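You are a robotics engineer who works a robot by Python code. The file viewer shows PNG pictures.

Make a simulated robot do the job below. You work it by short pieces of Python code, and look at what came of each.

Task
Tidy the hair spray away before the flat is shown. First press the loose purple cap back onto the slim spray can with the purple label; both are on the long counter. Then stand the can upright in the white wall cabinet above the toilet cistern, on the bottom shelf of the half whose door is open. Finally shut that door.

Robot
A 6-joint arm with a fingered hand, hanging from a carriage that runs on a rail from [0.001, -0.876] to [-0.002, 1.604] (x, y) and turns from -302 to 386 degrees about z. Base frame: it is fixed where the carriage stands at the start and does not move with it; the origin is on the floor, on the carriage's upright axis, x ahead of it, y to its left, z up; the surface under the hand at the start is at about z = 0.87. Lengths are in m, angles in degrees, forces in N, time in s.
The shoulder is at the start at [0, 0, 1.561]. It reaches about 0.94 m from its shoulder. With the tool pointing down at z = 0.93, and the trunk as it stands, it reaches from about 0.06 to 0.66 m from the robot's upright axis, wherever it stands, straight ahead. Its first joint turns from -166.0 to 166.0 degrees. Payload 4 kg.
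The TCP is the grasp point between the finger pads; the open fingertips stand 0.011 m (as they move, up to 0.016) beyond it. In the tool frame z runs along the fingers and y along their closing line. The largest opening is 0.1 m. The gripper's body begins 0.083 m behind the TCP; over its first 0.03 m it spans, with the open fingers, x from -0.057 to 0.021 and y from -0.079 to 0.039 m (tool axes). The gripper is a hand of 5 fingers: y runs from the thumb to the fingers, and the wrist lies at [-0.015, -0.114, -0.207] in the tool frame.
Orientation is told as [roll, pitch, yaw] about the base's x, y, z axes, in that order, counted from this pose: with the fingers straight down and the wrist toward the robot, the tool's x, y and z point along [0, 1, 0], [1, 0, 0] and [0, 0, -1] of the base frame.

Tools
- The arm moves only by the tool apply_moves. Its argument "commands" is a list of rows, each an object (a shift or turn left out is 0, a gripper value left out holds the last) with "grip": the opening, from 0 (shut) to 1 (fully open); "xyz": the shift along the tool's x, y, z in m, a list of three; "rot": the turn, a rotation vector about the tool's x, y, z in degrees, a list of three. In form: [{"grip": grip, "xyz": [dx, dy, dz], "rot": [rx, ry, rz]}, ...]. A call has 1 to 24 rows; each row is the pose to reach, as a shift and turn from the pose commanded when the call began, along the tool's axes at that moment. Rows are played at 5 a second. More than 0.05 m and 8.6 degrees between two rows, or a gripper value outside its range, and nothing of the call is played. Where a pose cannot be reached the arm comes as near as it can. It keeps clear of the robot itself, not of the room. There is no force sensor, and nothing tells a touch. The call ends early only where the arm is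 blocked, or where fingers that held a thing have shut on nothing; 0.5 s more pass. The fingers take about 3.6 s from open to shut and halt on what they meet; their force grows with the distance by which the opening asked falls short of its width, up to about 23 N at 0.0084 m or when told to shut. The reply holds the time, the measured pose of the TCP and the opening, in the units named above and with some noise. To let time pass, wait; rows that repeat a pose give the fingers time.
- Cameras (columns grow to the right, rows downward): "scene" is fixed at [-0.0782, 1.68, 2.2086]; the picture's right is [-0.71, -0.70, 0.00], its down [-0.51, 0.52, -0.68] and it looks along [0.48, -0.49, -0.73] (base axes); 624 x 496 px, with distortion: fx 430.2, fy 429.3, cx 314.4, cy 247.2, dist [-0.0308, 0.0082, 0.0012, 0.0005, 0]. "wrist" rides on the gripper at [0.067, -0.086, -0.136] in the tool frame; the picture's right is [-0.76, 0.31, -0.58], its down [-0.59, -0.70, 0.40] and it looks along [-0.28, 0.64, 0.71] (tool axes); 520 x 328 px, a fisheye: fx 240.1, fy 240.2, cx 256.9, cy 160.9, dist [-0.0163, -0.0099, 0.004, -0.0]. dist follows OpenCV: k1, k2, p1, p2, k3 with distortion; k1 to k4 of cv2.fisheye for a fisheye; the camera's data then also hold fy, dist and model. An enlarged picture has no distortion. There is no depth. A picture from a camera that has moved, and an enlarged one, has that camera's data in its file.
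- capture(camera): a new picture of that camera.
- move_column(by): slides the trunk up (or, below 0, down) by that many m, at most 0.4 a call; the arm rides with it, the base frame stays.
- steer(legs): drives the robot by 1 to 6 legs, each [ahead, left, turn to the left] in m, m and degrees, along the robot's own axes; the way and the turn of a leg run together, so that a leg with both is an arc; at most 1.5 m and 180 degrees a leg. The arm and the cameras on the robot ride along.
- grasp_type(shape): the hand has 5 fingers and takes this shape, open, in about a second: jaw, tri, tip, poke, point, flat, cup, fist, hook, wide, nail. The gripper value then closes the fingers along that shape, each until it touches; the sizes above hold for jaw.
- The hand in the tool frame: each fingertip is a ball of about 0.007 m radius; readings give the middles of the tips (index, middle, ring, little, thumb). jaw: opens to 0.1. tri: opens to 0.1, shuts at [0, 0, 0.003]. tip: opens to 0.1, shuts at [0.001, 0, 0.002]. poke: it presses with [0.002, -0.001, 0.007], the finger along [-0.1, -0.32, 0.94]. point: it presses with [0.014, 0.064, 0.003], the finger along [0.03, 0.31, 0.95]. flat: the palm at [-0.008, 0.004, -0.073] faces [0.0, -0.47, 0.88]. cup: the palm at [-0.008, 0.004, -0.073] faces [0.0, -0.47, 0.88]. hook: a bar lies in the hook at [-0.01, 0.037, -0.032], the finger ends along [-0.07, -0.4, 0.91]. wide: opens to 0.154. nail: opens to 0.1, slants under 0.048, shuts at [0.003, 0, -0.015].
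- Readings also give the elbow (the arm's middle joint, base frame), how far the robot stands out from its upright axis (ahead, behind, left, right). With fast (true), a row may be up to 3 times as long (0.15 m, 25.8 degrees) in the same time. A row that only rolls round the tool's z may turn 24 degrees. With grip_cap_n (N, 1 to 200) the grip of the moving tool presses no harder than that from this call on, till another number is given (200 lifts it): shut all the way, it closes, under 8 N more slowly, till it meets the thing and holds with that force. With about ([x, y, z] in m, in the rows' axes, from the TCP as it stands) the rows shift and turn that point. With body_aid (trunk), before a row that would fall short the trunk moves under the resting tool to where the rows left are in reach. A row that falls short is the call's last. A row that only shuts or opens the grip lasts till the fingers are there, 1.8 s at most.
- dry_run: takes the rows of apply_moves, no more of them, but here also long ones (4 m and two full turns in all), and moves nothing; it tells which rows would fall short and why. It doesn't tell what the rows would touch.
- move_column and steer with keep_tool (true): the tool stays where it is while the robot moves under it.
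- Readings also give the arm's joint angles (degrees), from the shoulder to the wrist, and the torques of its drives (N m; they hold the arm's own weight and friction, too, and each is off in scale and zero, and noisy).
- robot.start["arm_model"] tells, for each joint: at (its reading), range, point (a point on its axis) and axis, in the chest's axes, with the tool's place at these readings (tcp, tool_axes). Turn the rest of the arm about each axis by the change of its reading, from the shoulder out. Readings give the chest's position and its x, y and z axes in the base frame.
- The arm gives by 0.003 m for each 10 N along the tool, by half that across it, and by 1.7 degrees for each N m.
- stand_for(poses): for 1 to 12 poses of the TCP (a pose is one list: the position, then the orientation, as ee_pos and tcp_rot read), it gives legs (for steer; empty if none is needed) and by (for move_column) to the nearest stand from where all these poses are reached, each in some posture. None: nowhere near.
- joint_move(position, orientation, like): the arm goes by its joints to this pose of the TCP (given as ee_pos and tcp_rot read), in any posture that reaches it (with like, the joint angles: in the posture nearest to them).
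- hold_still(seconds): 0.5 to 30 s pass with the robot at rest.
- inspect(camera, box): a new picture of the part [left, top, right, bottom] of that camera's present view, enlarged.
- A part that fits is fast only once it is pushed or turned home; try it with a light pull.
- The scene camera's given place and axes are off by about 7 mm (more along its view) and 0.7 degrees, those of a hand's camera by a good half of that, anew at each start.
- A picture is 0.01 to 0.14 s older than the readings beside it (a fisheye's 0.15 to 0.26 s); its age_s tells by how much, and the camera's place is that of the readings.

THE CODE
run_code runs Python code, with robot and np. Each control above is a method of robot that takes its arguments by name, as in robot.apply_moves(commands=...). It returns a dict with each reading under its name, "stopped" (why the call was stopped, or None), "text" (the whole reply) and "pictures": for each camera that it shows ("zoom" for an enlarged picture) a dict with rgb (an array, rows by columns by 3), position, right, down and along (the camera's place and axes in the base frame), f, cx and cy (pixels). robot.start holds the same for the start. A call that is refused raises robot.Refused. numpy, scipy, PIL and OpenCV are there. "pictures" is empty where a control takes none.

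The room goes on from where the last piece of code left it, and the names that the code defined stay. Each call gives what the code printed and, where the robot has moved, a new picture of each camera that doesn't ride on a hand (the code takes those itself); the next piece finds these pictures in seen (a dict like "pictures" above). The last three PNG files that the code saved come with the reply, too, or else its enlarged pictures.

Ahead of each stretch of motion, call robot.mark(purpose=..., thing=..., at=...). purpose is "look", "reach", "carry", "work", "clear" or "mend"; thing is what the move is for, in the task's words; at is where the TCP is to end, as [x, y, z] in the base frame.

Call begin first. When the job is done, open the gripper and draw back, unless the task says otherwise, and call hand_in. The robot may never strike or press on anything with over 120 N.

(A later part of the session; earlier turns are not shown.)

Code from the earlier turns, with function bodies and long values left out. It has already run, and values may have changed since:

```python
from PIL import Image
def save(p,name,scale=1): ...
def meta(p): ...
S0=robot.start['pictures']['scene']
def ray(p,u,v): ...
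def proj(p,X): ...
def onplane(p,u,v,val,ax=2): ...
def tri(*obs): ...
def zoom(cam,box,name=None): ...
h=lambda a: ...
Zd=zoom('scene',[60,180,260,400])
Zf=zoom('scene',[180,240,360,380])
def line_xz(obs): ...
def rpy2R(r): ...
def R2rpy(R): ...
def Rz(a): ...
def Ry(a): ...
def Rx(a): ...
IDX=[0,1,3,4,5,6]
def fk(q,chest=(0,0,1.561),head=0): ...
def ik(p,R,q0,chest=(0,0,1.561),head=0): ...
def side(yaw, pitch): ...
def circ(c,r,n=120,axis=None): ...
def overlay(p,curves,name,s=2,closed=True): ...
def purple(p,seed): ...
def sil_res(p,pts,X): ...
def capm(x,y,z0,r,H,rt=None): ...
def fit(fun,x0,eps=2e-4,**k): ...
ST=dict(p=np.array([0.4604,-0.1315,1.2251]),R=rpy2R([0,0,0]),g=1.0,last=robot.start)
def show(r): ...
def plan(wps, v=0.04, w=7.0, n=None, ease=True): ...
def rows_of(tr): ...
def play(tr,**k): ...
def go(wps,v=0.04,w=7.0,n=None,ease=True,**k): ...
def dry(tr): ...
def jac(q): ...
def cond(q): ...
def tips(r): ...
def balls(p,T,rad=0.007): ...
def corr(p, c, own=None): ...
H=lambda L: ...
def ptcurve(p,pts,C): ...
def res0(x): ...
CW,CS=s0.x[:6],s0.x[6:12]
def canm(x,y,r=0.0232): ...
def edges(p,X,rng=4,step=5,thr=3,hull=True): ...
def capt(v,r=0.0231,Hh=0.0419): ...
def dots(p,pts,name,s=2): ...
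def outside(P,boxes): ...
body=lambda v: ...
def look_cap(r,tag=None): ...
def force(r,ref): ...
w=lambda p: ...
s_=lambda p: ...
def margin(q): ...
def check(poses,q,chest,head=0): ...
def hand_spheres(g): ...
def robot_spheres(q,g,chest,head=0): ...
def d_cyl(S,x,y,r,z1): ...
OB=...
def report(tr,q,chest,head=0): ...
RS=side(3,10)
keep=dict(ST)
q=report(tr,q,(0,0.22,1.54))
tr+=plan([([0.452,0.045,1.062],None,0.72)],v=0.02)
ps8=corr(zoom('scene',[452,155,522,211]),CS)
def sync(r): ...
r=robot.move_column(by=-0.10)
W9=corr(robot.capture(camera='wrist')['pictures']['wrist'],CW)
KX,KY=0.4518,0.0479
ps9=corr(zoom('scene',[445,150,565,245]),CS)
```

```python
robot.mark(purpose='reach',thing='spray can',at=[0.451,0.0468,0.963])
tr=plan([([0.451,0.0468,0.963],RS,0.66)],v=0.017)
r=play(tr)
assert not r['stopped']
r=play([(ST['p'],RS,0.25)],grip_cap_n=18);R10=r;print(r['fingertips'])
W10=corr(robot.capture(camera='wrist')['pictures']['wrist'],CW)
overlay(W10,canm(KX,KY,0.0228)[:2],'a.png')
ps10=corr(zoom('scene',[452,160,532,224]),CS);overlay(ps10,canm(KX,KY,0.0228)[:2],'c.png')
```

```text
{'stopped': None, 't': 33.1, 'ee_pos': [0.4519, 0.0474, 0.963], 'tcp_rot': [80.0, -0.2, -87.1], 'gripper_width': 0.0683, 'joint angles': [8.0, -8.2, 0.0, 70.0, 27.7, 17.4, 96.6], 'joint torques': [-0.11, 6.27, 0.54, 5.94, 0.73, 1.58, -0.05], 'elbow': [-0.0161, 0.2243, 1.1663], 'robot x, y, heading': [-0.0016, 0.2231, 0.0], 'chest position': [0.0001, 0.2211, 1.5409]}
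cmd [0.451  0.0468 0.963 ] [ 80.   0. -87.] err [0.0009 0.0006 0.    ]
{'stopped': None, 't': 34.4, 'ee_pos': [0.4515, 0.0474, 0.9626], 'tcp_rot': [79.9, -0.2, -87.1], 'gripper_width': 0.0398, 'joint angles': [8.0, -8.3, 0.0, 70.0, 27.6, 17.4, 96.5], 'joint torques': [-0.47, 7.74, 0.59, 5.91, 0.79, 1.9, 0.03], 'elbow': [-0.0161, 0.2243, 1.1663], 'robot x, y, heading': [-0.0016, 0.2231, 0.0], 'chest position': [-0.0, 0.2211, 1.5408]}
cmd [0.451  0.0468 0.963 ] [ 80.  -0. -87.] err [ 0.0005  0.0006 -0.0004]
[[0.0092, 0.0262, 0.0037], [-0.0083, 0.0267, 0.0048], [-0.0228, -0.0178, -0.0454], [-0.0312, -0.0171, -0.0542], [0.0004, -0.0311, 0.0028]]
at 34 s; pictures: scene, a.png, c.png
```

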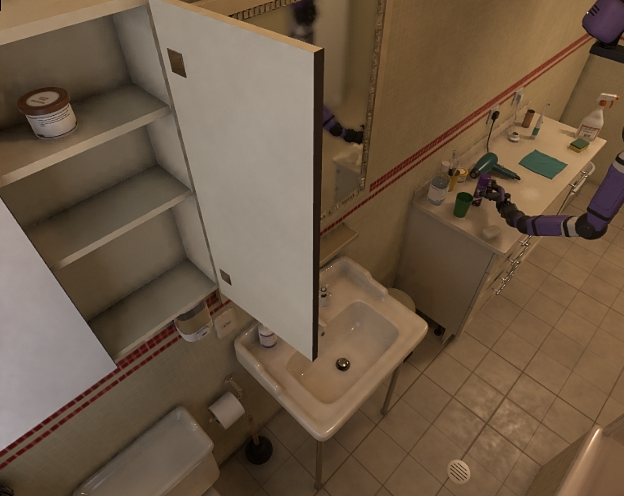

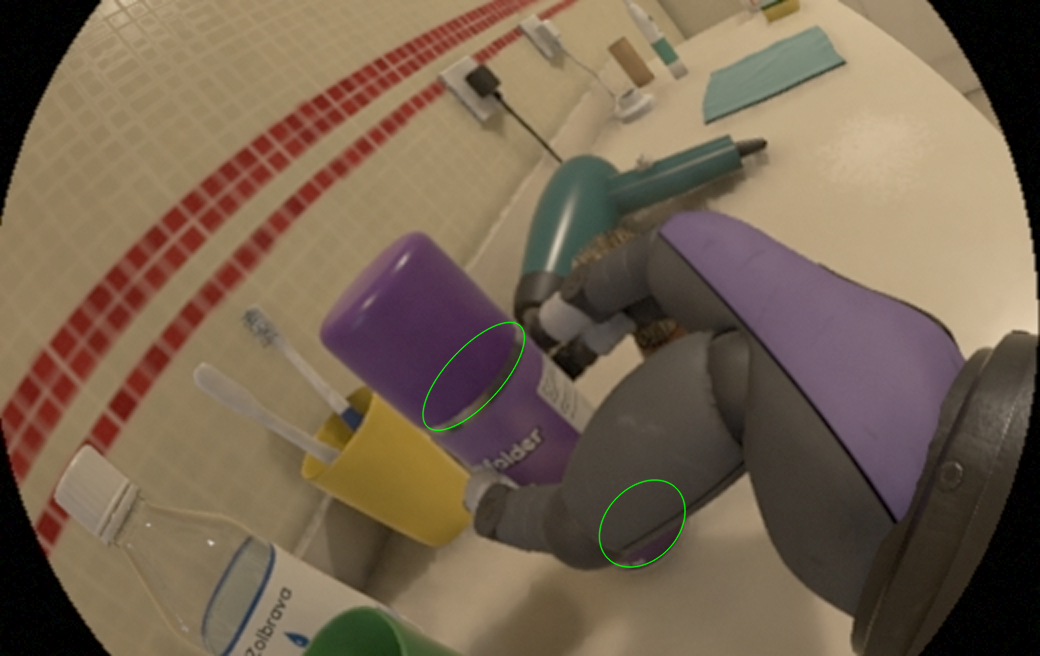

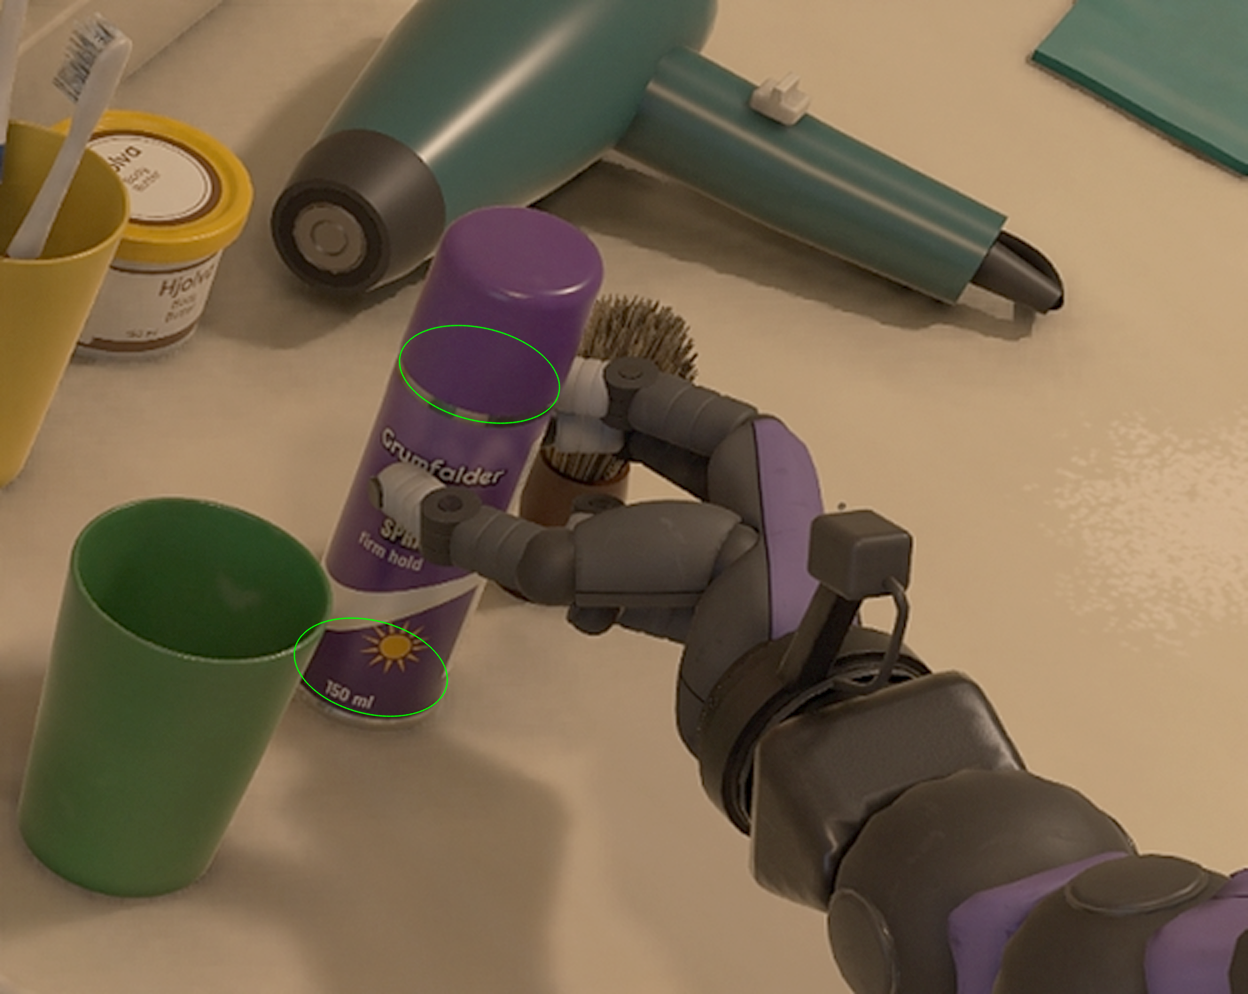

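```python
print('tub corner',onplane(s_(S0),598,428,0.55),onplane(s_(S0),598,428,0.8),'tub foot',onplane(s_(S0),540,468,0.0))
print('tap',onplane(s_(Zf),h(995),h(348),0.6,0),'mirror shelf',onplane(s_(S0),h(683),h(447),0.68,0))
robot.mark(purpose='carry',thing='spray can',at=[0.615,1.52,1.46])
r=robot.move_column(by=0.10);ST['p']=ST['p']+[0,0,0.1];show(r)
assert r['gripper_width']>0.03
RK=side(8,10)
tr=plan([([0.448,0.06,1.11],side(4.5,10),None),([0.44,0.14,1.135],RK,None)],v=0.025)
q=report(tr,np.array(r['joint angles']),r['chest position'])
r=play(tr);R11=r
W11=corr(robot.capture(camera='wrist')['pictures']['wrist'],CW)
def held(r,X):
    return (X-np.array(R10['ee_pos']))@rpy2R(R10['tcp_rot'])@rpy2R(r['tcp_rot']).T+np.array(r['ee_pos'])
CAN0=canm(KX,KY+0.001,0.0228)[:2]+[circ([KX,KY+0.001,1.032],0.0231)]
overlay(W11,[held(r,c) for c in CAN0],'a.png')
u,v=proj(s_(S0),r['ee_pos'])[0]
ps11=corr(zoom('scene',[u-60,v-40,u+60,v+56]),CS);overlay(ps11,[held(r,c) for c in CAN0],'c.png')
```

```text
tub corner [-0.4367  0.4811  0.55  ] [-0.3827  0.6614  0.8   ] tub foot [-0.4262  0.4756  0.    ]
tap [0.6    0.9341 0.8932] mirror shelf [0.68   0.7571 1.0671]
{'stopped': None, 't': 36.1, 'ee_pos': [0.4514, 0.0468, 1.0623], 'tcp_rot': [80.0, -0.2, -87.0], 'gripper_width': 0.0384, 'joint angles': [8.1, -8.2, 0.0, 69.9, 27.5, 17.5, 96.5], 'joint torques': [-0.03, 6.87, 0.56, 6.61, 0.78, 2.0, 0.0], 'elbow': [-0.015, 0.221, 1.266], 'robot x, y, heading': [-0.0016, 0.2231, 0.0], 'chest position': [-0.0004, 0.2212, 1.6392]}
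[0.4506 0.0473 1.0719] [  9. -10.  74.  26.  15.  95.] 0.0 -0.051 {'can': 0.017, 'brush': 0.073, 'cup': 0.104, 'top': 0.156, 'tb': 0.073}
[0.4498 0.0504 1.0886] [  9. -11.  79.  26.  13.  94.] 0.0 -0.052 {'can': 0.027, 'brush': 0.087, 'cup': 0.118, 'top': 0.173, 'tb': 0.076}
[0.4483 0.0582 1.1075] [  7. -13.  84.  26.   9.  92.] 0.0 -0.053 {'can': 0.039, 'brush': 0.107, 'cup': 0.132, 'top': 0.192, 'tb': 0.083}
[0.4466 0.0694 1.1181] [  5. -15.  87.  27.   8.  92.] 0.0 -0.052 {'can': 0.048, 'brush': 0.121, 'cup': 0.134, 'top': 0.203, 'tb': 0.09}
[0.4447 0.0875 1.1268] [  1. -16.  90.  31.   6.  92.] 0.0 -0.052 {'can': 0.059, 'brush': 0.138, 'cup': 0.132, 'top': 0.211, 'tb': 0.099}
[0.4425 0.1114 1.1328] [ -6. -17.  91.  36.   4.  93.] 0.0 -0.053 {'can': 0.071, 'brush': 0.157, 'cup': 0.129, 'top': 0.217, 'tb': 0.11}
[0.4408 0.13   1.1347] [-12. -17.  92.  41.   3.  94.] 0.0 -0.055 {'can': 0.082, 'brush': 0.17, 'cup': 0.126, 'top': 0.219, 'tb': 0.119}
[0.44  0.14  1.135] [-15. -17.  92.  44.   3.  95.] 0.0 -0.056 {'can': 0.087, 'brush': 0.177, 'cup': 0.124, 'top': 0.219, 'tb': 0.125}
{'stopped': None, 't': 38.2, 'ee_pos': [0.4407, 0.1409, 1.1358], 'tcp_rot': [80.0, -0.3, -82.2], 'gripper_width': 0.0384, 'joint angles': [-15.7, -16.6, 0.0, 90.9, 44.9, 3.3, 94.9], 'joint torques': [-0.04, 5.13, 0.75, 6.23, 0.74, 2.26, 0.02], 'elbow': [-0.0668, 0.1997, 1.2726], 'robot x, y, heading': [-0.0016, 0.2231, 0.0], 'chest position': [-0.0004, 0.2212, 1.6392]}
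cmd [0.44  0.14  1.135] [ 80.   0. -82.] err [0.0007 0.0009 0.0008]
at 38 s; pictures: scene, a.png, c.png
```

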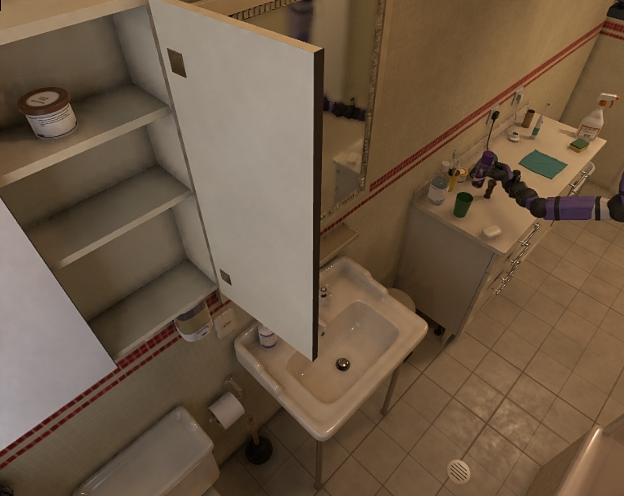

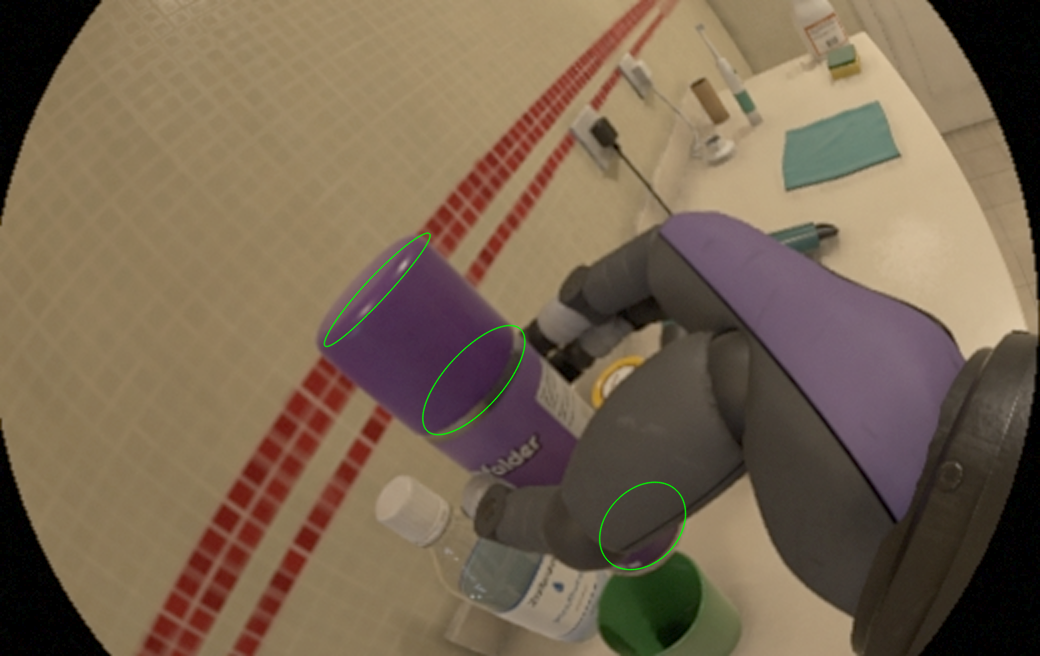

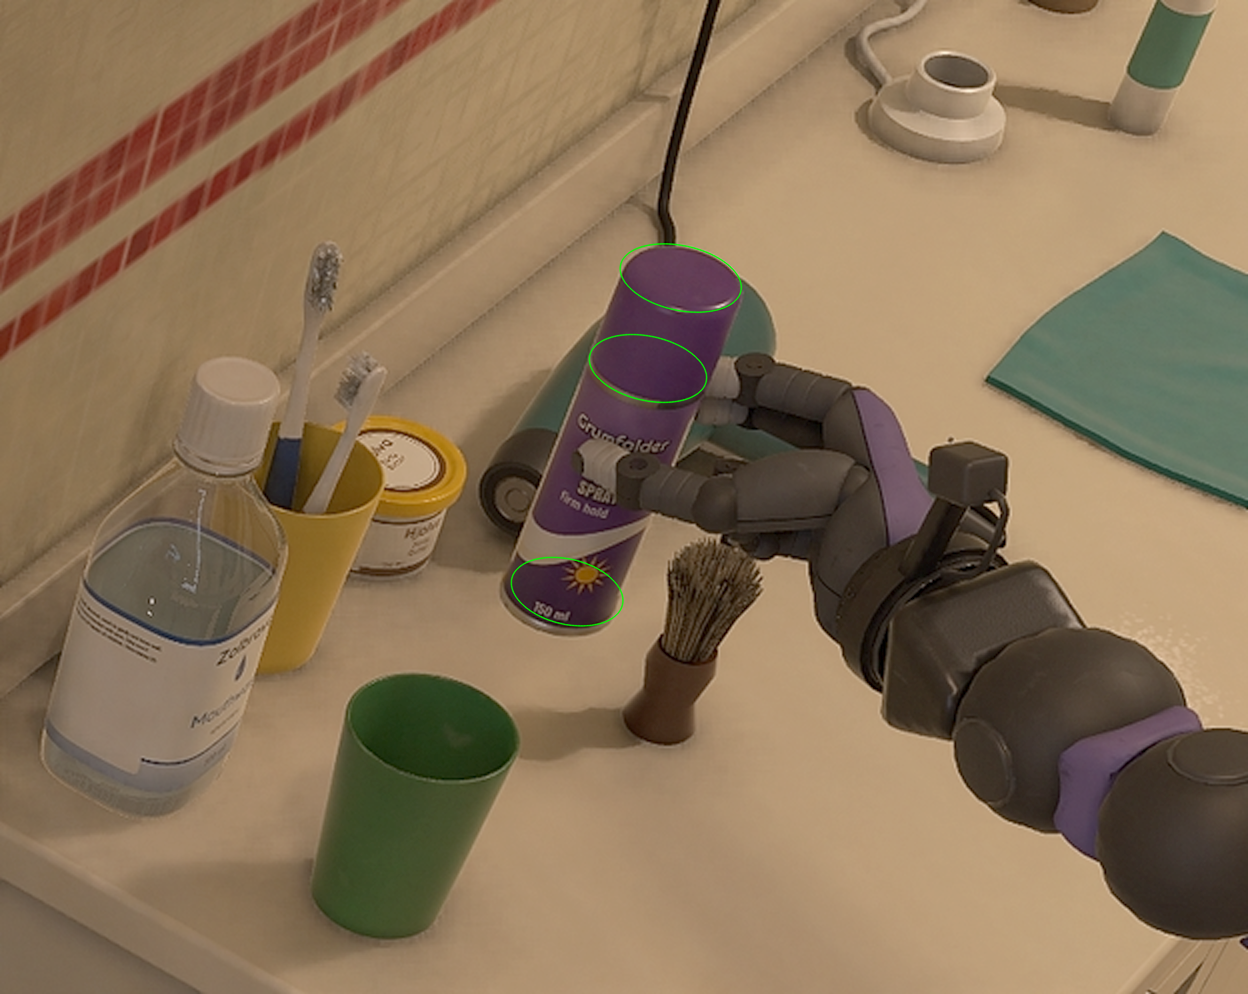

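```python
Zg=zoom('scene',[160,240,260,320]);Zh=zoom('scene',[75,305,175,385])
robot.mark(purpose='carry',thing='spray can',at=[0.44,1.51,1.135])
r=robot.steer(legs=[[0,1.367,0]]);sync(r);R12=r;print(r['text'])
W12=robot.capture(camera='wrist')['pictures']['wrist']
overlay(w(W12),[held(r,c) for c in CAN0],'a.png')
```

```text
{'stopped': None, 't': 59.7, 'ee_pos': [0.4347, 1.5015, 1.1346], 'tcp_rot': [80.1, -0.2, -84.3], 'gripper_width': 0.038, 'joint angles': [-15.5, -16.6, 0.0, 90.8, 44.7, 3.4, 94.9], 'joint torques': [-0.06, 4.33, 0.69, 7.03, 0.66, 2.18, 0.04], 'elbow': [-0.0709, 1.5831, 1.2746], 'robot x, y, heading': [0.001, 1.5991, -2.0], 'chest position': [-0.0019, 1.597, 1.6407]}
t: 59.7
ee_pos: [0.4347, 1.5015, 1.1346]
tcp_rot: [80.1, -0.2, -84.3]
gripper_width: 0.038
shape: tri
fingertips: [[0.009, 0.0254, 0.0042], [-0.0082, 0.0255, 0.0041], [-0.0227, -0.0196, -0.0545], [-0.032, -0.0169, -0.0638], [-0.0007, -0.0324, 0.0033]]
joint angles: [-15.5, -16.6, 0.0, 90.8, 44.7, 3.4, 94.9]
joint torques: [-0.06, 4.33, 0.69, 7.03, 0.66, 2.18, 0.04]
elbow: [-0.0709, 1.5831, 1.2746]
trunk travel left (down, up): [-0.593, 0.007]
robot x, y, heading: [0.001, 1.5991, -2.0]
stands out: [0.459, 0.139, 0.108, 0.144]
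chest position: [-0.0019, 1.597, 1.6407]
chest axes: [[0.9993, -0.0372, -0.0001], [0.0372, 0.9993, 0.0], [0.0001, 0.0, 1.0]]
at 60 s; pictures: scene, a.png
```

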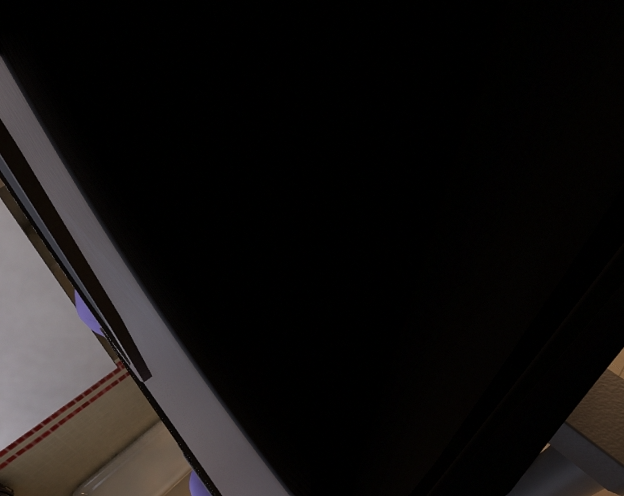

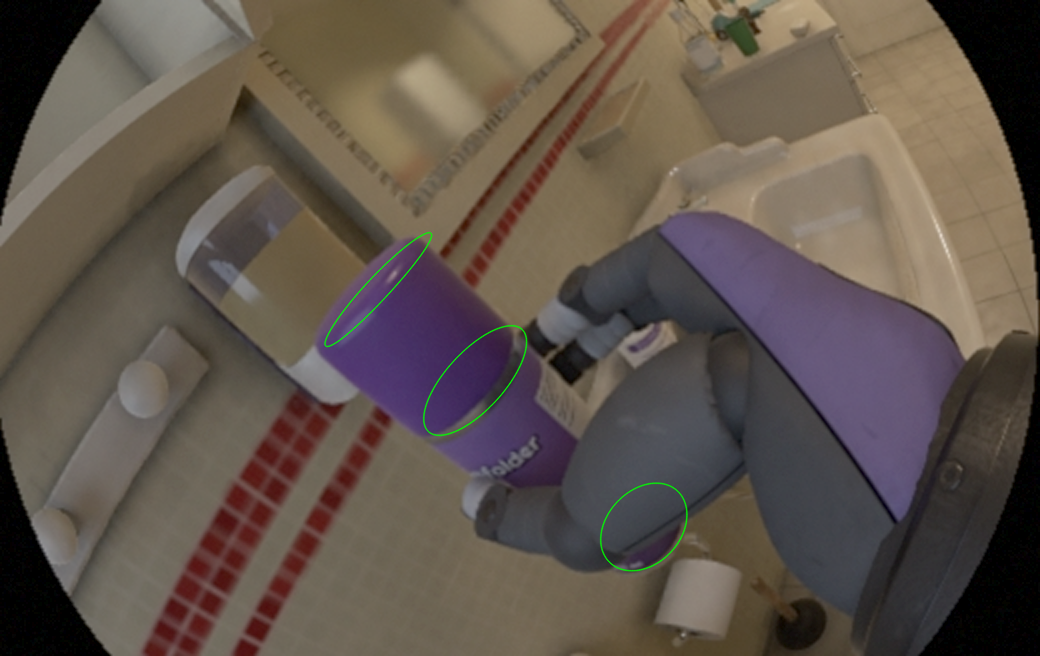

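```python
def seg(a,b): return np.linspace(a,b,30)
def cabm(xf=0.553,xb=0.68,yr=1.379,yl=1.66,z=1.366,z2=1.655):
    return [seg([xf,yr,z],[xf,yl,z]),seg([xf,yr,z-.015],[xf,yl,z-.015]),seg([xb,yr,z],[xb,yl,z]),seg([xf,yr,z],[xb,yr,z]),seg([xf,yr,z-.07],[xf,yr,z2]),seg([xb,yr,z],[xb,yr,z2]),seg([xf,yr,z2],[xf,yl,z2])]
DOOR=[seg([0.5486,1.374,1.332],[0.2489,1.3474,1.332]),seg([0.2489,1.3474,1.332],[0.2489,1.3474,2.0])]
overlay(w(W12),cabm()+DOOR,'a.png',closed=False)
Z12=zoom('wrist',[50,0,170,90]);overlay(w(Z12),cabm()+DOOR[:1],'b.png',closed=False)
overlay(s_(Zg),cabm()+DOOR,'c.png',closed=False)
```

```text
at 60 s; pictures: a.png, b.png, c.png
```

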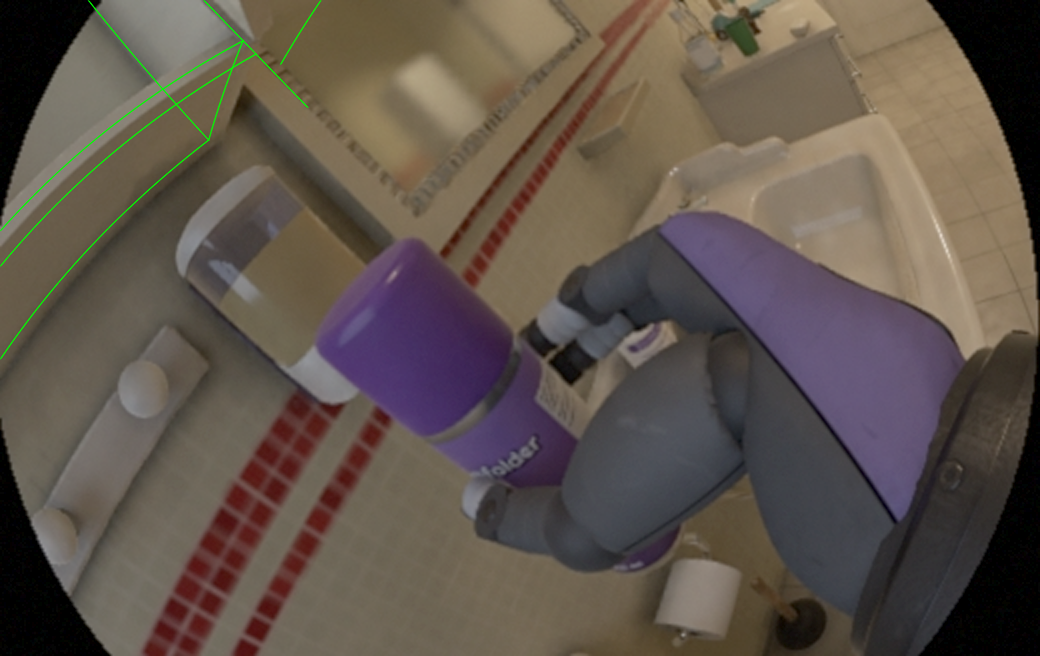

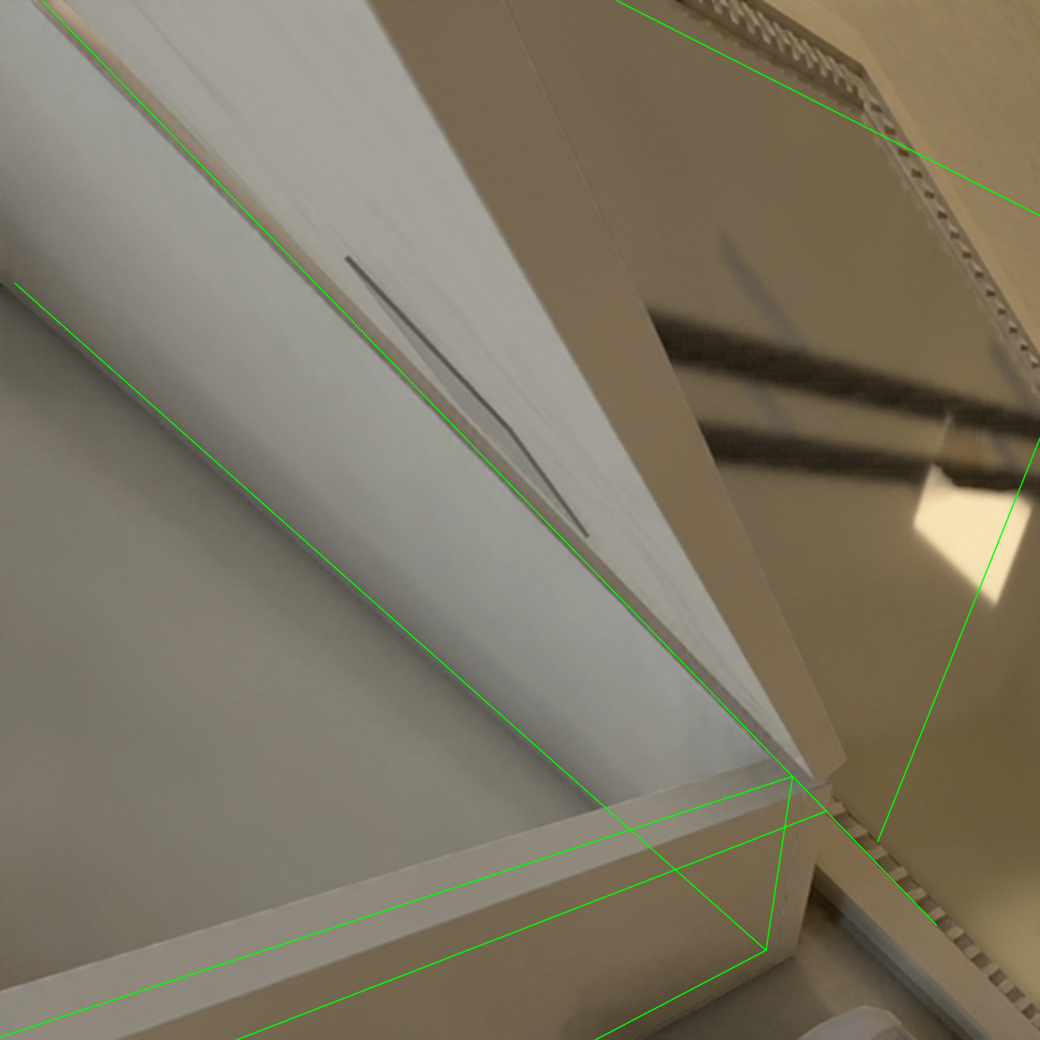

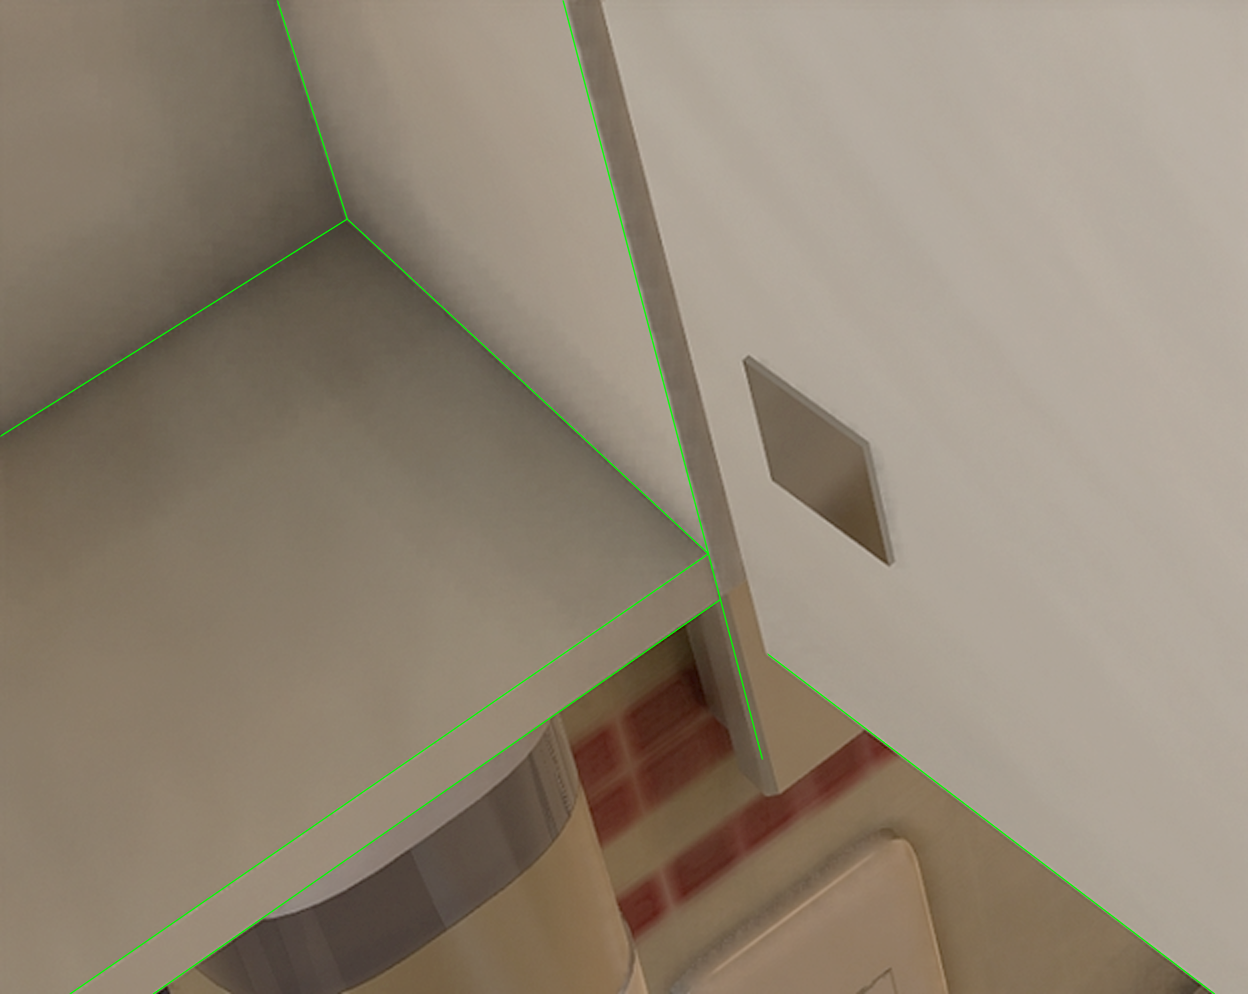

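```python
def T2(a,b): return tri((s_(Zg),*H(a)),(w(Z12),*H(b)))
print('shelf top corner',T2((708,553),(772,760)),'bottom',T2((720,600),(803,792)))
print('plate',T2((868,443),(347,258)),T2((893,563),(510,428)),T2((772,480),(587,535)))
print('door corner',T2((767,654),(815,780)))
c=T2((708,553),(772,760))[0]
print('back',onplane(s_(Zg),*H((347,219)),c[2]),'front',onplane(s_(Zg),*H((708,553)),c[2]),'left',onplane(s_(Zd),h(412),h(797),c[2]))
hb=T2((767,654),(815,780))[0]
print('free',onplane(s_(Zf),h(920),h(855),hb[2]),onplane(s_(Zf),h(953),h(821),hb[2]),'closed door corner',onplane(s_(Zd),h(435),h(846),hb[2]))
```

```text
shelf top corner (array([0.5498, 1.3818, 1.3714]), [0.0012, 0.0012]) bottom (array([0.5488, 1.3824, 1.3576]), [0.0013, 0.0013])
plate (array([0.4921, 1.392 , 1.4633]), [0.0182, 0.0182]) (array([0.4919, 1.3918, 1.4284]), [0.0177, 0.0177]) (array([0.5201, 1.387 , 1.4247]), [0.0081, 0.0081])
door corner (array([0.5355, 1.3832, 1.3528]), [0.0025, 0.0025])
back [0.675  1.3809 1.3714] front [0.549  1.3808 1.3714] left [0.5486 1.6598 1.3714]
free [0.2411 1.3553 1.3528] [0.242  1.3395 1.3528] closed door corner [0.5303 1.6642 1.3528]
at 60 s; pictures: none, as the robot has not moved
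```

```python
for z in (1.353,1.358):
    print([onplane(w(Z12),*H(a),z) for a in ((815,780),(590,385),(368,0),(846,758),(507,0))])
print(w(Z12)['position'])
# plate corners from the scene picture on the door's old plane
a=np.array([0.5355,1.3812]);b=np.array([0.2411,1.3553]);n=np.array([-(b-a)[1],(b-a)[0],0]);n/=np.linalg.norm(n)
PL=[]
for uv in ((746,357),(868,443),(893,563),(772,480)):
    o,d=ray(s_(Zg),*H(uv));PL.append(o+d*(n@(np.r_[a,0]-o))/(n@d))
PL=np.array(PL);print(PL)
DOOR=[seg([0.5355,1.3812,1.353],[0.2411,1.3553,1.353])]
overlay(w(Z12),cabm(0.549,0.675,1.381,1.66,1.3714)+[np.vstack([PL,PL[:1]]),DOOR[0][:9]],'b.png',closed=False)
```

```text
[array([0.5366, 1.3853, 1.353 ]), array([0.4225, 1.4553, 1.353 ]), array([0.3901, 1.4754, 1.353 ]), array([0.5304, 1.3712, 1.353 ]), array([0.3857, 1.4603, 1.353 ])]
[array([0.5455, 1.378 , 1.358 ]), array([0.4269, 1.4507, 1.358 ]), array([0.3933, 1.4716, 1.358 ]), array([0.5391, 1.3633, 1.358 ]), array([0.3887, 1.4559, 1.358 ])]
[0.3093 1.5742 1.2253]
[[0.5158 1.3795 1.4588]
 [0.4829 1.3766 1.4598]
 [0.4834 1.3766 1.424 ]
 [0.5171 1.3796 1.4216]]
at 60 s; pictures: b.png
```

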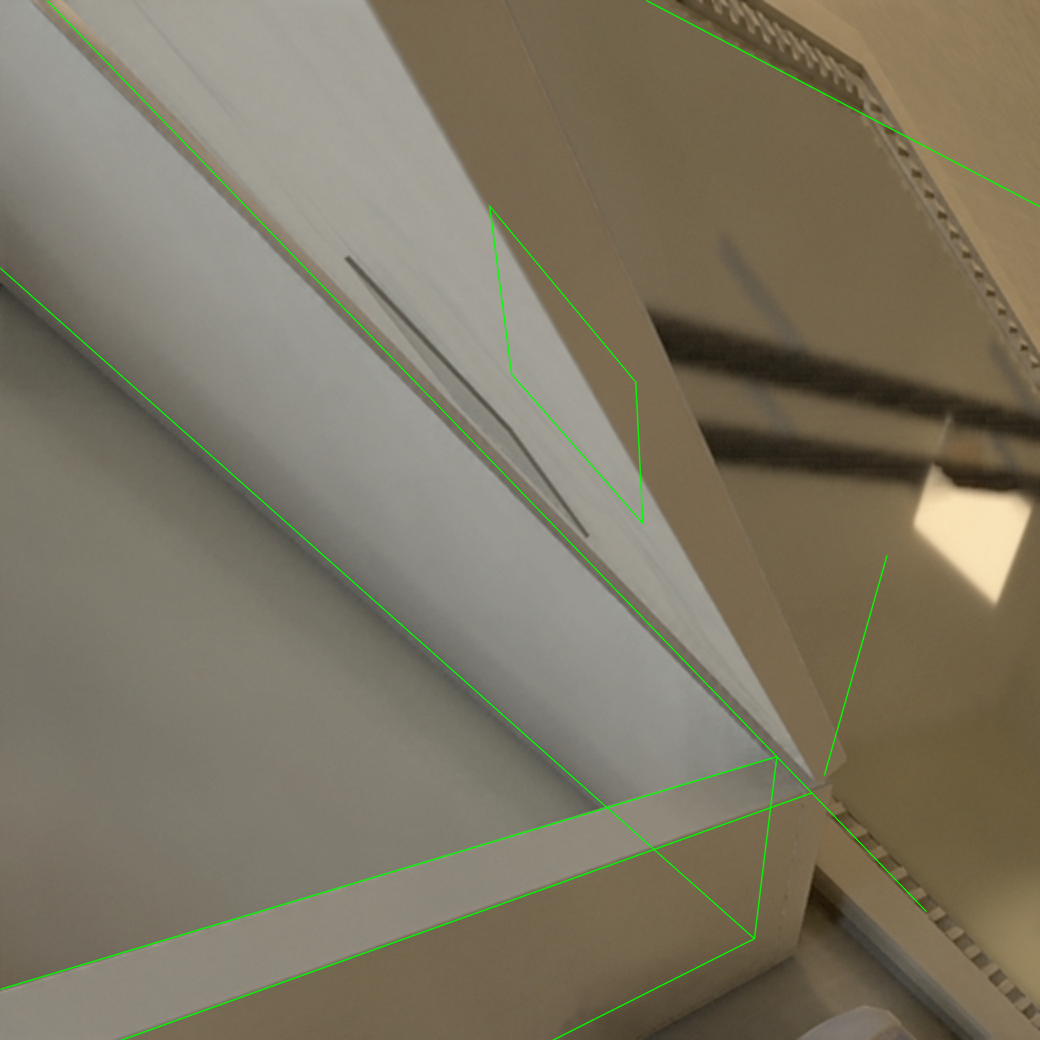

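```python
S12=robot.capture(camera='scene')['pictures']['scene']
im=(255*(np.asarray(S12['rgb'])/255.)**0.45).astype(np.uint8);Image.fromarray(im).resize((1248,992),Image.LANCZOS).save('a.png')
Z=zoom('scene',[0,220,260,430]);overlay(Z,[],'b.png')
im=(255*(np.asarray(S0['rgb'])/255.)**0.6).astype(np.uint8);Image.fromarray(im[:130,300:]).resize((324*4,520),Image.LANCZOS).save('c.png')
for uv in ((603,15),(583,20),(589,52),(620,62),(610,40)):print(uv,onplane(s_(S0),*uv,0.221,1))
print('38s',onplane(s_(S0),603,22,0.221,1),onplane(s_(S0),612,5,0.221,1))
for uv in ((76,300),(80,318),(100,334),(145,380),(192,480)):print(uv,[onplane(s_(S0),*uv,z) for z in (1.8,1.88)])
```

```text
(603, 15) [0.2418 0.221  1.8   ]
(583, 20) [0.2859 0.221  1.7755]
(589, 52) [0.2347 0.221  1.7002]
(620, 62) [0.1473 0.221  1.6988]
(610, 40) [0.197  0.221  1.7453]
38s [0.2341 0.221  1.7836] [0.2313 0.221  1.828 ]
(76, 300) [array([0.3271, 1.6639, 1.8   ]), array([0.248 , 1.6668, 1.88  ])]
(80, 318) [array([0.2995, 1.6718, 1.8   ]), array([0.2258, 1.6731, 1.88  ])]
(100, 334) [array([0.2636, 1.6655, 1.8   ]), array([0.1969, 1.668 , 1.88  ])]
(145, 380) [array([0.1805, 1.6584, 1.8   ]), array([0.13  , 1.6623, 1.88  ])]
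(192, 480) [array([0.069 , 1.6782, 1.8   ]), array([0.0403, 1.6782, 1.88  ])]
at 60 s; pictures: a.png, b.png, c.png
```

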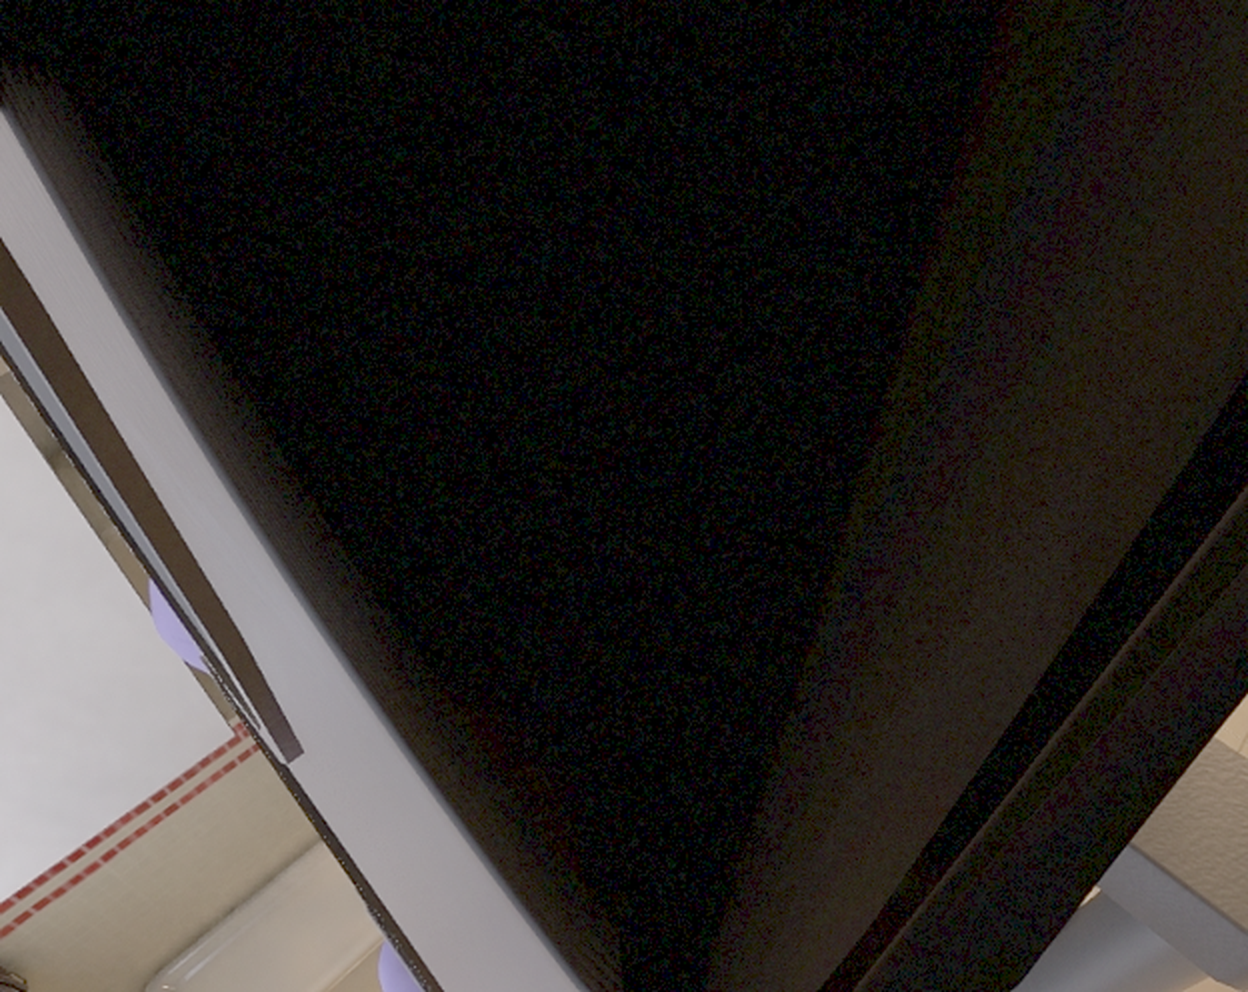

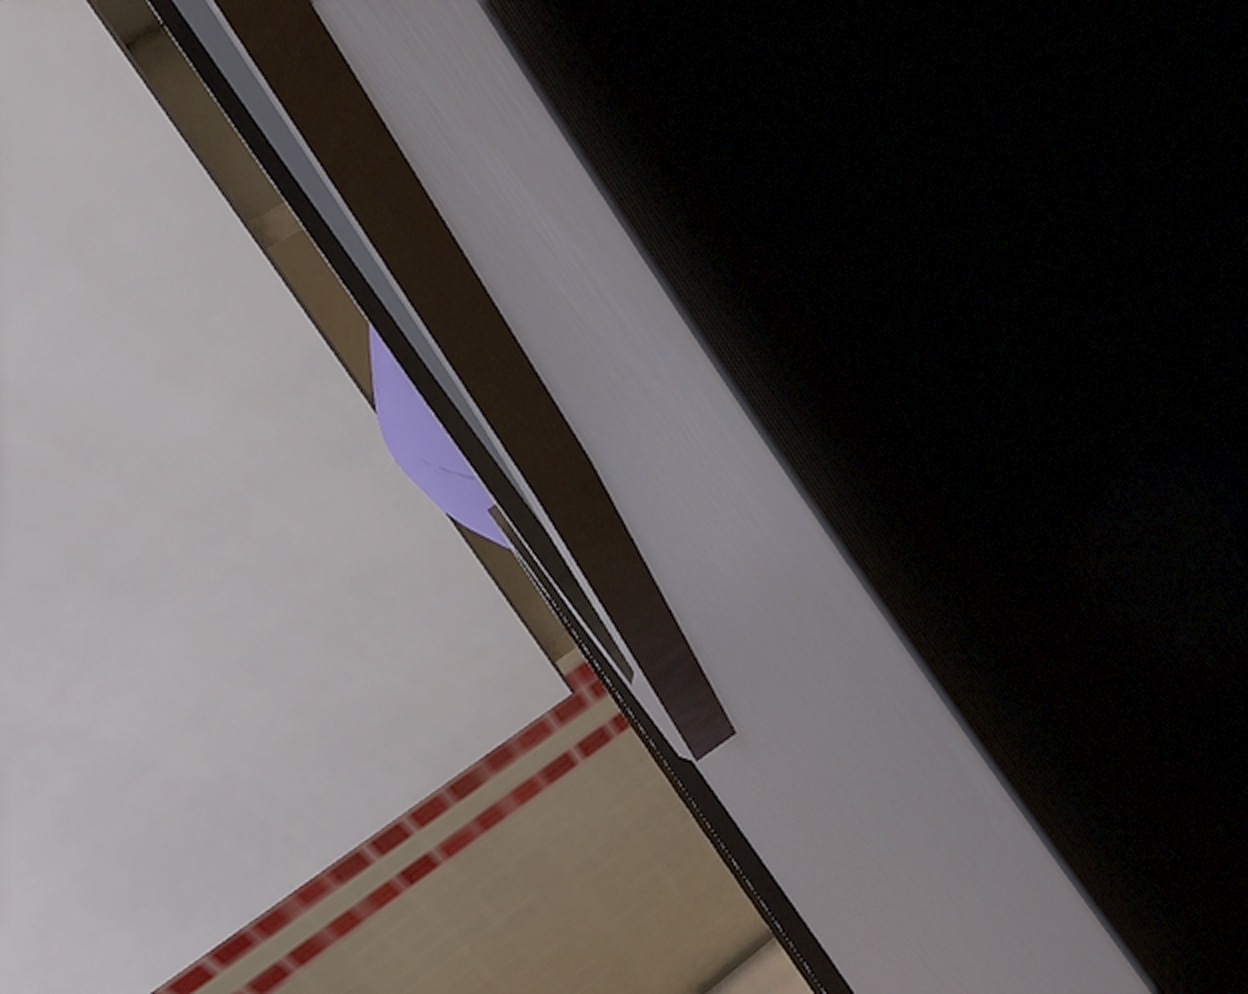

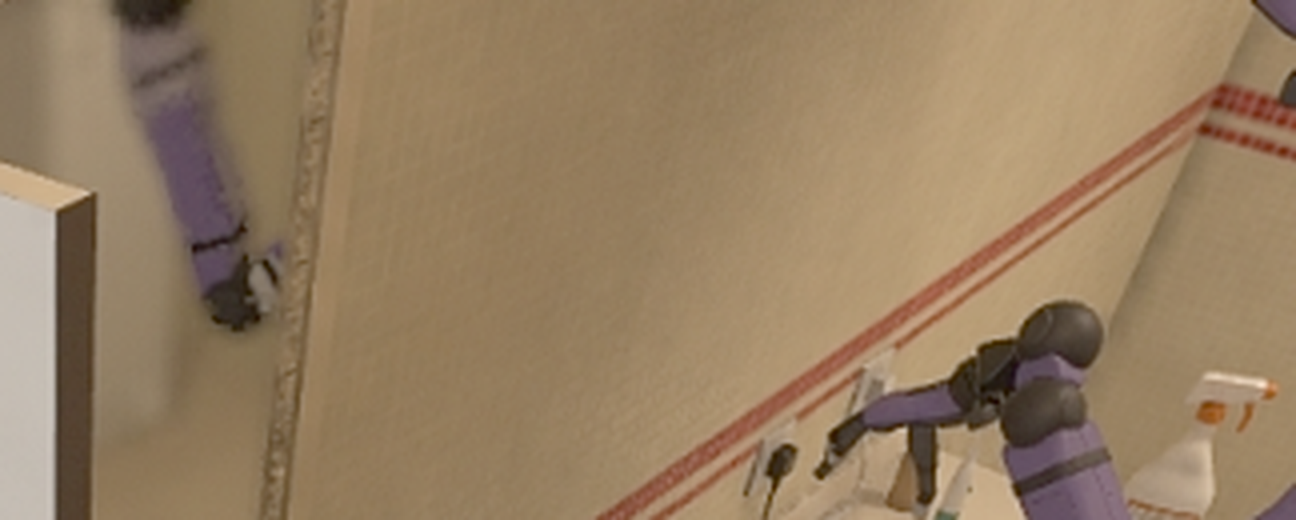

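```python
def d_box(S,c,hs,yaw=0):
    L=np.abs((S[:,:3]-c)@Rz(yaw))-hs
    return float((np.linalg.norm(np.maximum(L,0),axis=1)+np.minimum(L.max(1),0)-S[:,3]).min())
def box(x0,x1,y0,y1,z0,z1): return (np.array([x0+x1,y0+y1,z0+z1])/2,np.array([x1-x0,y1-y0,z1-z0])/2,0)
def door_box(a,ang,L=0.298,t=0.017):
    d=np.array([-np.sin(np.radians(ang)),np.cos(np.radians(ang))]);n=np.array([-d[1],d[0]])
    c=np.array(a)+d*L/2+n*t/2
    return (np.r_[c,1.69],np.array([t/2,L/2,0.338]),ang)
BX=dict(door=door_box([0.5366,1.3853],58.4),shelf=box(0.549,0.68,1.37,1.96,1.356,1.3714),left=box(0.53,0.549,1.662,1.96,1.352,2.02),up=box(0.549,0.68,1.37,1.96,1.657,1.675),back=box(0.675,0.8,0,3,0,3),disp=box(0.565,0.68,1.33,1.46,1.1,1.32))
def can_spheres(p,R):
    X=np.array([[KX,KY+0.001,z] for z in np.linspace(0.893,1.012,6)])
    return np.c_[(X-np.array(R10['ee_pos']))@rpy2R(R10['tcp_rot'])@R.T+p,np.full(6,0.023)]
def rep2(tr,q,chest,head,can=True,pr=True):
    worst={};m=99;cm=9
    for p,R,g in tr:
        q,e=ik(p,R,q,chest,head);S=robot_spheres(q,max(g,0.45) if can else g,chest,head)
        if can:S=np.vstack([S,can_spheres(p,R)])
        D={k:round(d_box(S,*o),3) for k,o in BX.items()}
        for k in D: worst[k]=min(worst.get(k,9),D[k])
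        m=min(m,margin(q) if e<1e-3 else -1000*e);cm=min(cm,-cond(q))
        if pr:print(p,q[IDX].round(0),round(e,4),round(cond(q),3),D)
    return q,round(m,1),round(cm,3),worst
q12=np.array(R12['joint angles']);ch12=R12['chest position'];hd=-2.13
print(fk(q12,ch12,hd)[0],R12['ee_pos'])
for y in (1.53,1.55,1.57):
  for yaw in (5,10,15):
    for pit in (10,5):
        Rm=side(yaw,pit)
        tr=plan([([0.47,y-0.005,1.27],Rm,None),([0.50,y,1.44],Rm,None),([0.515,y,1.482],Rm,None),([0.61,y,1.478],side(yaw,10),None)],v=0.045)
        print(y,yaw,pit,*rep2(tr,q12,ch12,hd,pr=False)[1:])
```

```text
[0.4352 1.4996 1.1345] [0.4347, 1.5015, 1.1346]
1.53 5 10 7.8 0.049 {'door': 0.016, 'shelf': 0.014, 'left': 0.051, 'up': 0.089, 'back': 0.042, 'disp': 0.081}
1.53 5 5 13.0 0.053 {'door': 0.017, 'shelf': 0.014, 'left': 0.051, 'up': 0.089, 'back': 0.042, 'disp': 0.077}
1.53 10 10 9.6 0.039 {'door': 0.001, 'shelf': 0.014, 'left': 0.065, 'up': 0.094, 'back': 0.042, 'disp': 0.079}
1.53 10 5 11.3 0.044 {'door': 0.005, 'shelf': 0.014, 'left': 0.065, 'up': 0.094, 'back': 0.042, 'disp': 0.078}
1.53 15 10 8.5 0.03 {'door': -0.014, 'shelf': 0.014, 'left': 0.078, 'up': 0.099, 'back': 0.042, 'disp': 0.077}
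1.53 15 5 10.3 0.036 {'door': -0.01, 'shelf': 0.014, 'left': 0.078, 'up': 0.099, 'back': 0.042, 'disp': 0.076}
1.55 5 10 5.2 0.053 {'door': 0.033, 'shelf': 0.014, 'left': 0.041, 'up': 0.089, 'back': 0.042, 'disp': 0.092}
1.55 5 5 12.5 0.057 {'door': 0.034, 'shelf': 0.014, 'left': 0.041, 'up': 0.089, 'back': 0.042, 'disp': 0.091}
1.55 10 10 9.9 0.043 {'door': 0.018, 'shelf': 0.014, 'left': 0.053, 'up': 0.094, 'back': 0.042, 'disp': 0.09}
1.55 10 5 11.7 0.047 {'door': 0.022, 'shelf': 0.014, 'left': 0.053, 'up': 0.094, 'back': 0.042, 'disp': 0.09}
1.55 15 10 8.6 0.034 {'door': 0.003, 'shelf': 0.014, 'left': 0.06, 'up': 0.099, 'back': 0.042, 'disp': 0.089}
1.55 15 5 10.4 0.039 {'door': 0.007, 'shelf': 0.014, 'left': 0.06, 'up': 0.099, 'back': 0.042, 'disp': 0.088}
1.57 5 10 2.9 0.058 {'door': 0.051, 'shelf': 0.014, 'left': 0.03, 'up': 0.089, 'back': 0.042, 'disp': 0.105}
1.57 5 5 9.7 0.059 {'door': 0.051, 'shelf': 0.014, 'left': 0.03, 'up': 0.089, 'back': 0.042, 'disp': 0.105}
1.57 10 10 7.9 0.047 {'door': 0.036, 'shelf': 0.014, 'left': 0.035, 'up': 0.094, 'back': 0.042, 'disp': 0.104}
1.57 10 5 12.4 0.051 {'door': 0.039, 'shelf': 0.014, 'left': 0.035, 'up': 0.094, 'back': 0.042, 'disp': 0.104}
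1.57 15 10 9.0 0.038 {'door': 0.021, 'shelf': 0.014, 'left': 0.04, 'up': 0.099, 'back': 0.042, 'disp': 0.103}
1.57 15 5 10.8 0.042 {'door': 0.024, 'shelf': 0.014, 'left': 0.04, 'up': 0.099, 'back': 0.042, 'disp': 0.102}
at 60 s; pictures: none, as the robot has not moved
```

```python
RP=side(7,10)
tr=plan([([0.465,1.558,1.26],RP,None),([0.492,1.566,1.42],RP,None),([0.507,1.566,1.488],RP,None)],v=0.035)
print(rep2(tr,q12,ch12,hd,pr=False))
d=robot.dry_run(commands=rows_of(tr));print(d['text'])
assert 'would fall short: row' not in d['text']
robot.mark(purpose='carry',thing='spray can',at=[0.507,1.566,1.488])
r=play(tr);R13=r
W13=robot.capture(camera='wrist')['pictures']['wrist']
CAB=cabm(0.549,0.675,1.381,1.66,1.3714)
DOOR=[seg([0.5366,1.3853,1.353],[0.285,1.54,1.353])]
overlay(w(W13),CAB+DOOR+[held(r,c) for c in CAN0],'a.png',closed=False)
Z13=zoom('wrist',[220,200,400,328]);overlay(w(Z13),CAB[:4]+[held(r,c) for c in CAN0],'b.png',closed=False)
```

```text
(array([-28.447 ,  15.4139,   0.    , 137.9096,  81.7652, -33.2044,
        20.6844]), 2.2, 0.051, {'door': 0.04, 'shelf': 0.028, 'left': 0.06, 'up': 0.104, 'back': 0.145, 'disp': 0.103})
every row is in reach
fingertips at the last pose, as now bent (base frame): [[0.516, 1.541, 1.496], [0.513, 1.541, 1.479], [0.448, 1.577, 1.475], [0.439, 1.574, 1.467], [0.507, 1.597, 1.487]]
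{'stopped': None, 't': 62.6, 'ee_pos': [0.5065, 1.5658, 1.4883], 'tcp_rot': [79.9, -0.1, -83.2], 'gripper_width': 0.0375, 'joint angles': [-28.2, 15.6, 0.0, 138.0, 81.9, -33.2, 20.2], 'joint torques': [-0.19, 13.73, 0.84, 4.06, -2.78, 0.98, 0.04], 'elbow': [0.1212, 1.6579, 1.2921], 'robot x, y, heading': [0.001, 1.5995, -2.0], 'chest position': [-0.0018, 1.5974, 1.6407]}
cmd [0.507 1.566 1.488] [ 80.   0. -83.] err [-0.0005 -0.0002  0.0003]
at 63 s; pictures: scene, a.png, b.png
```

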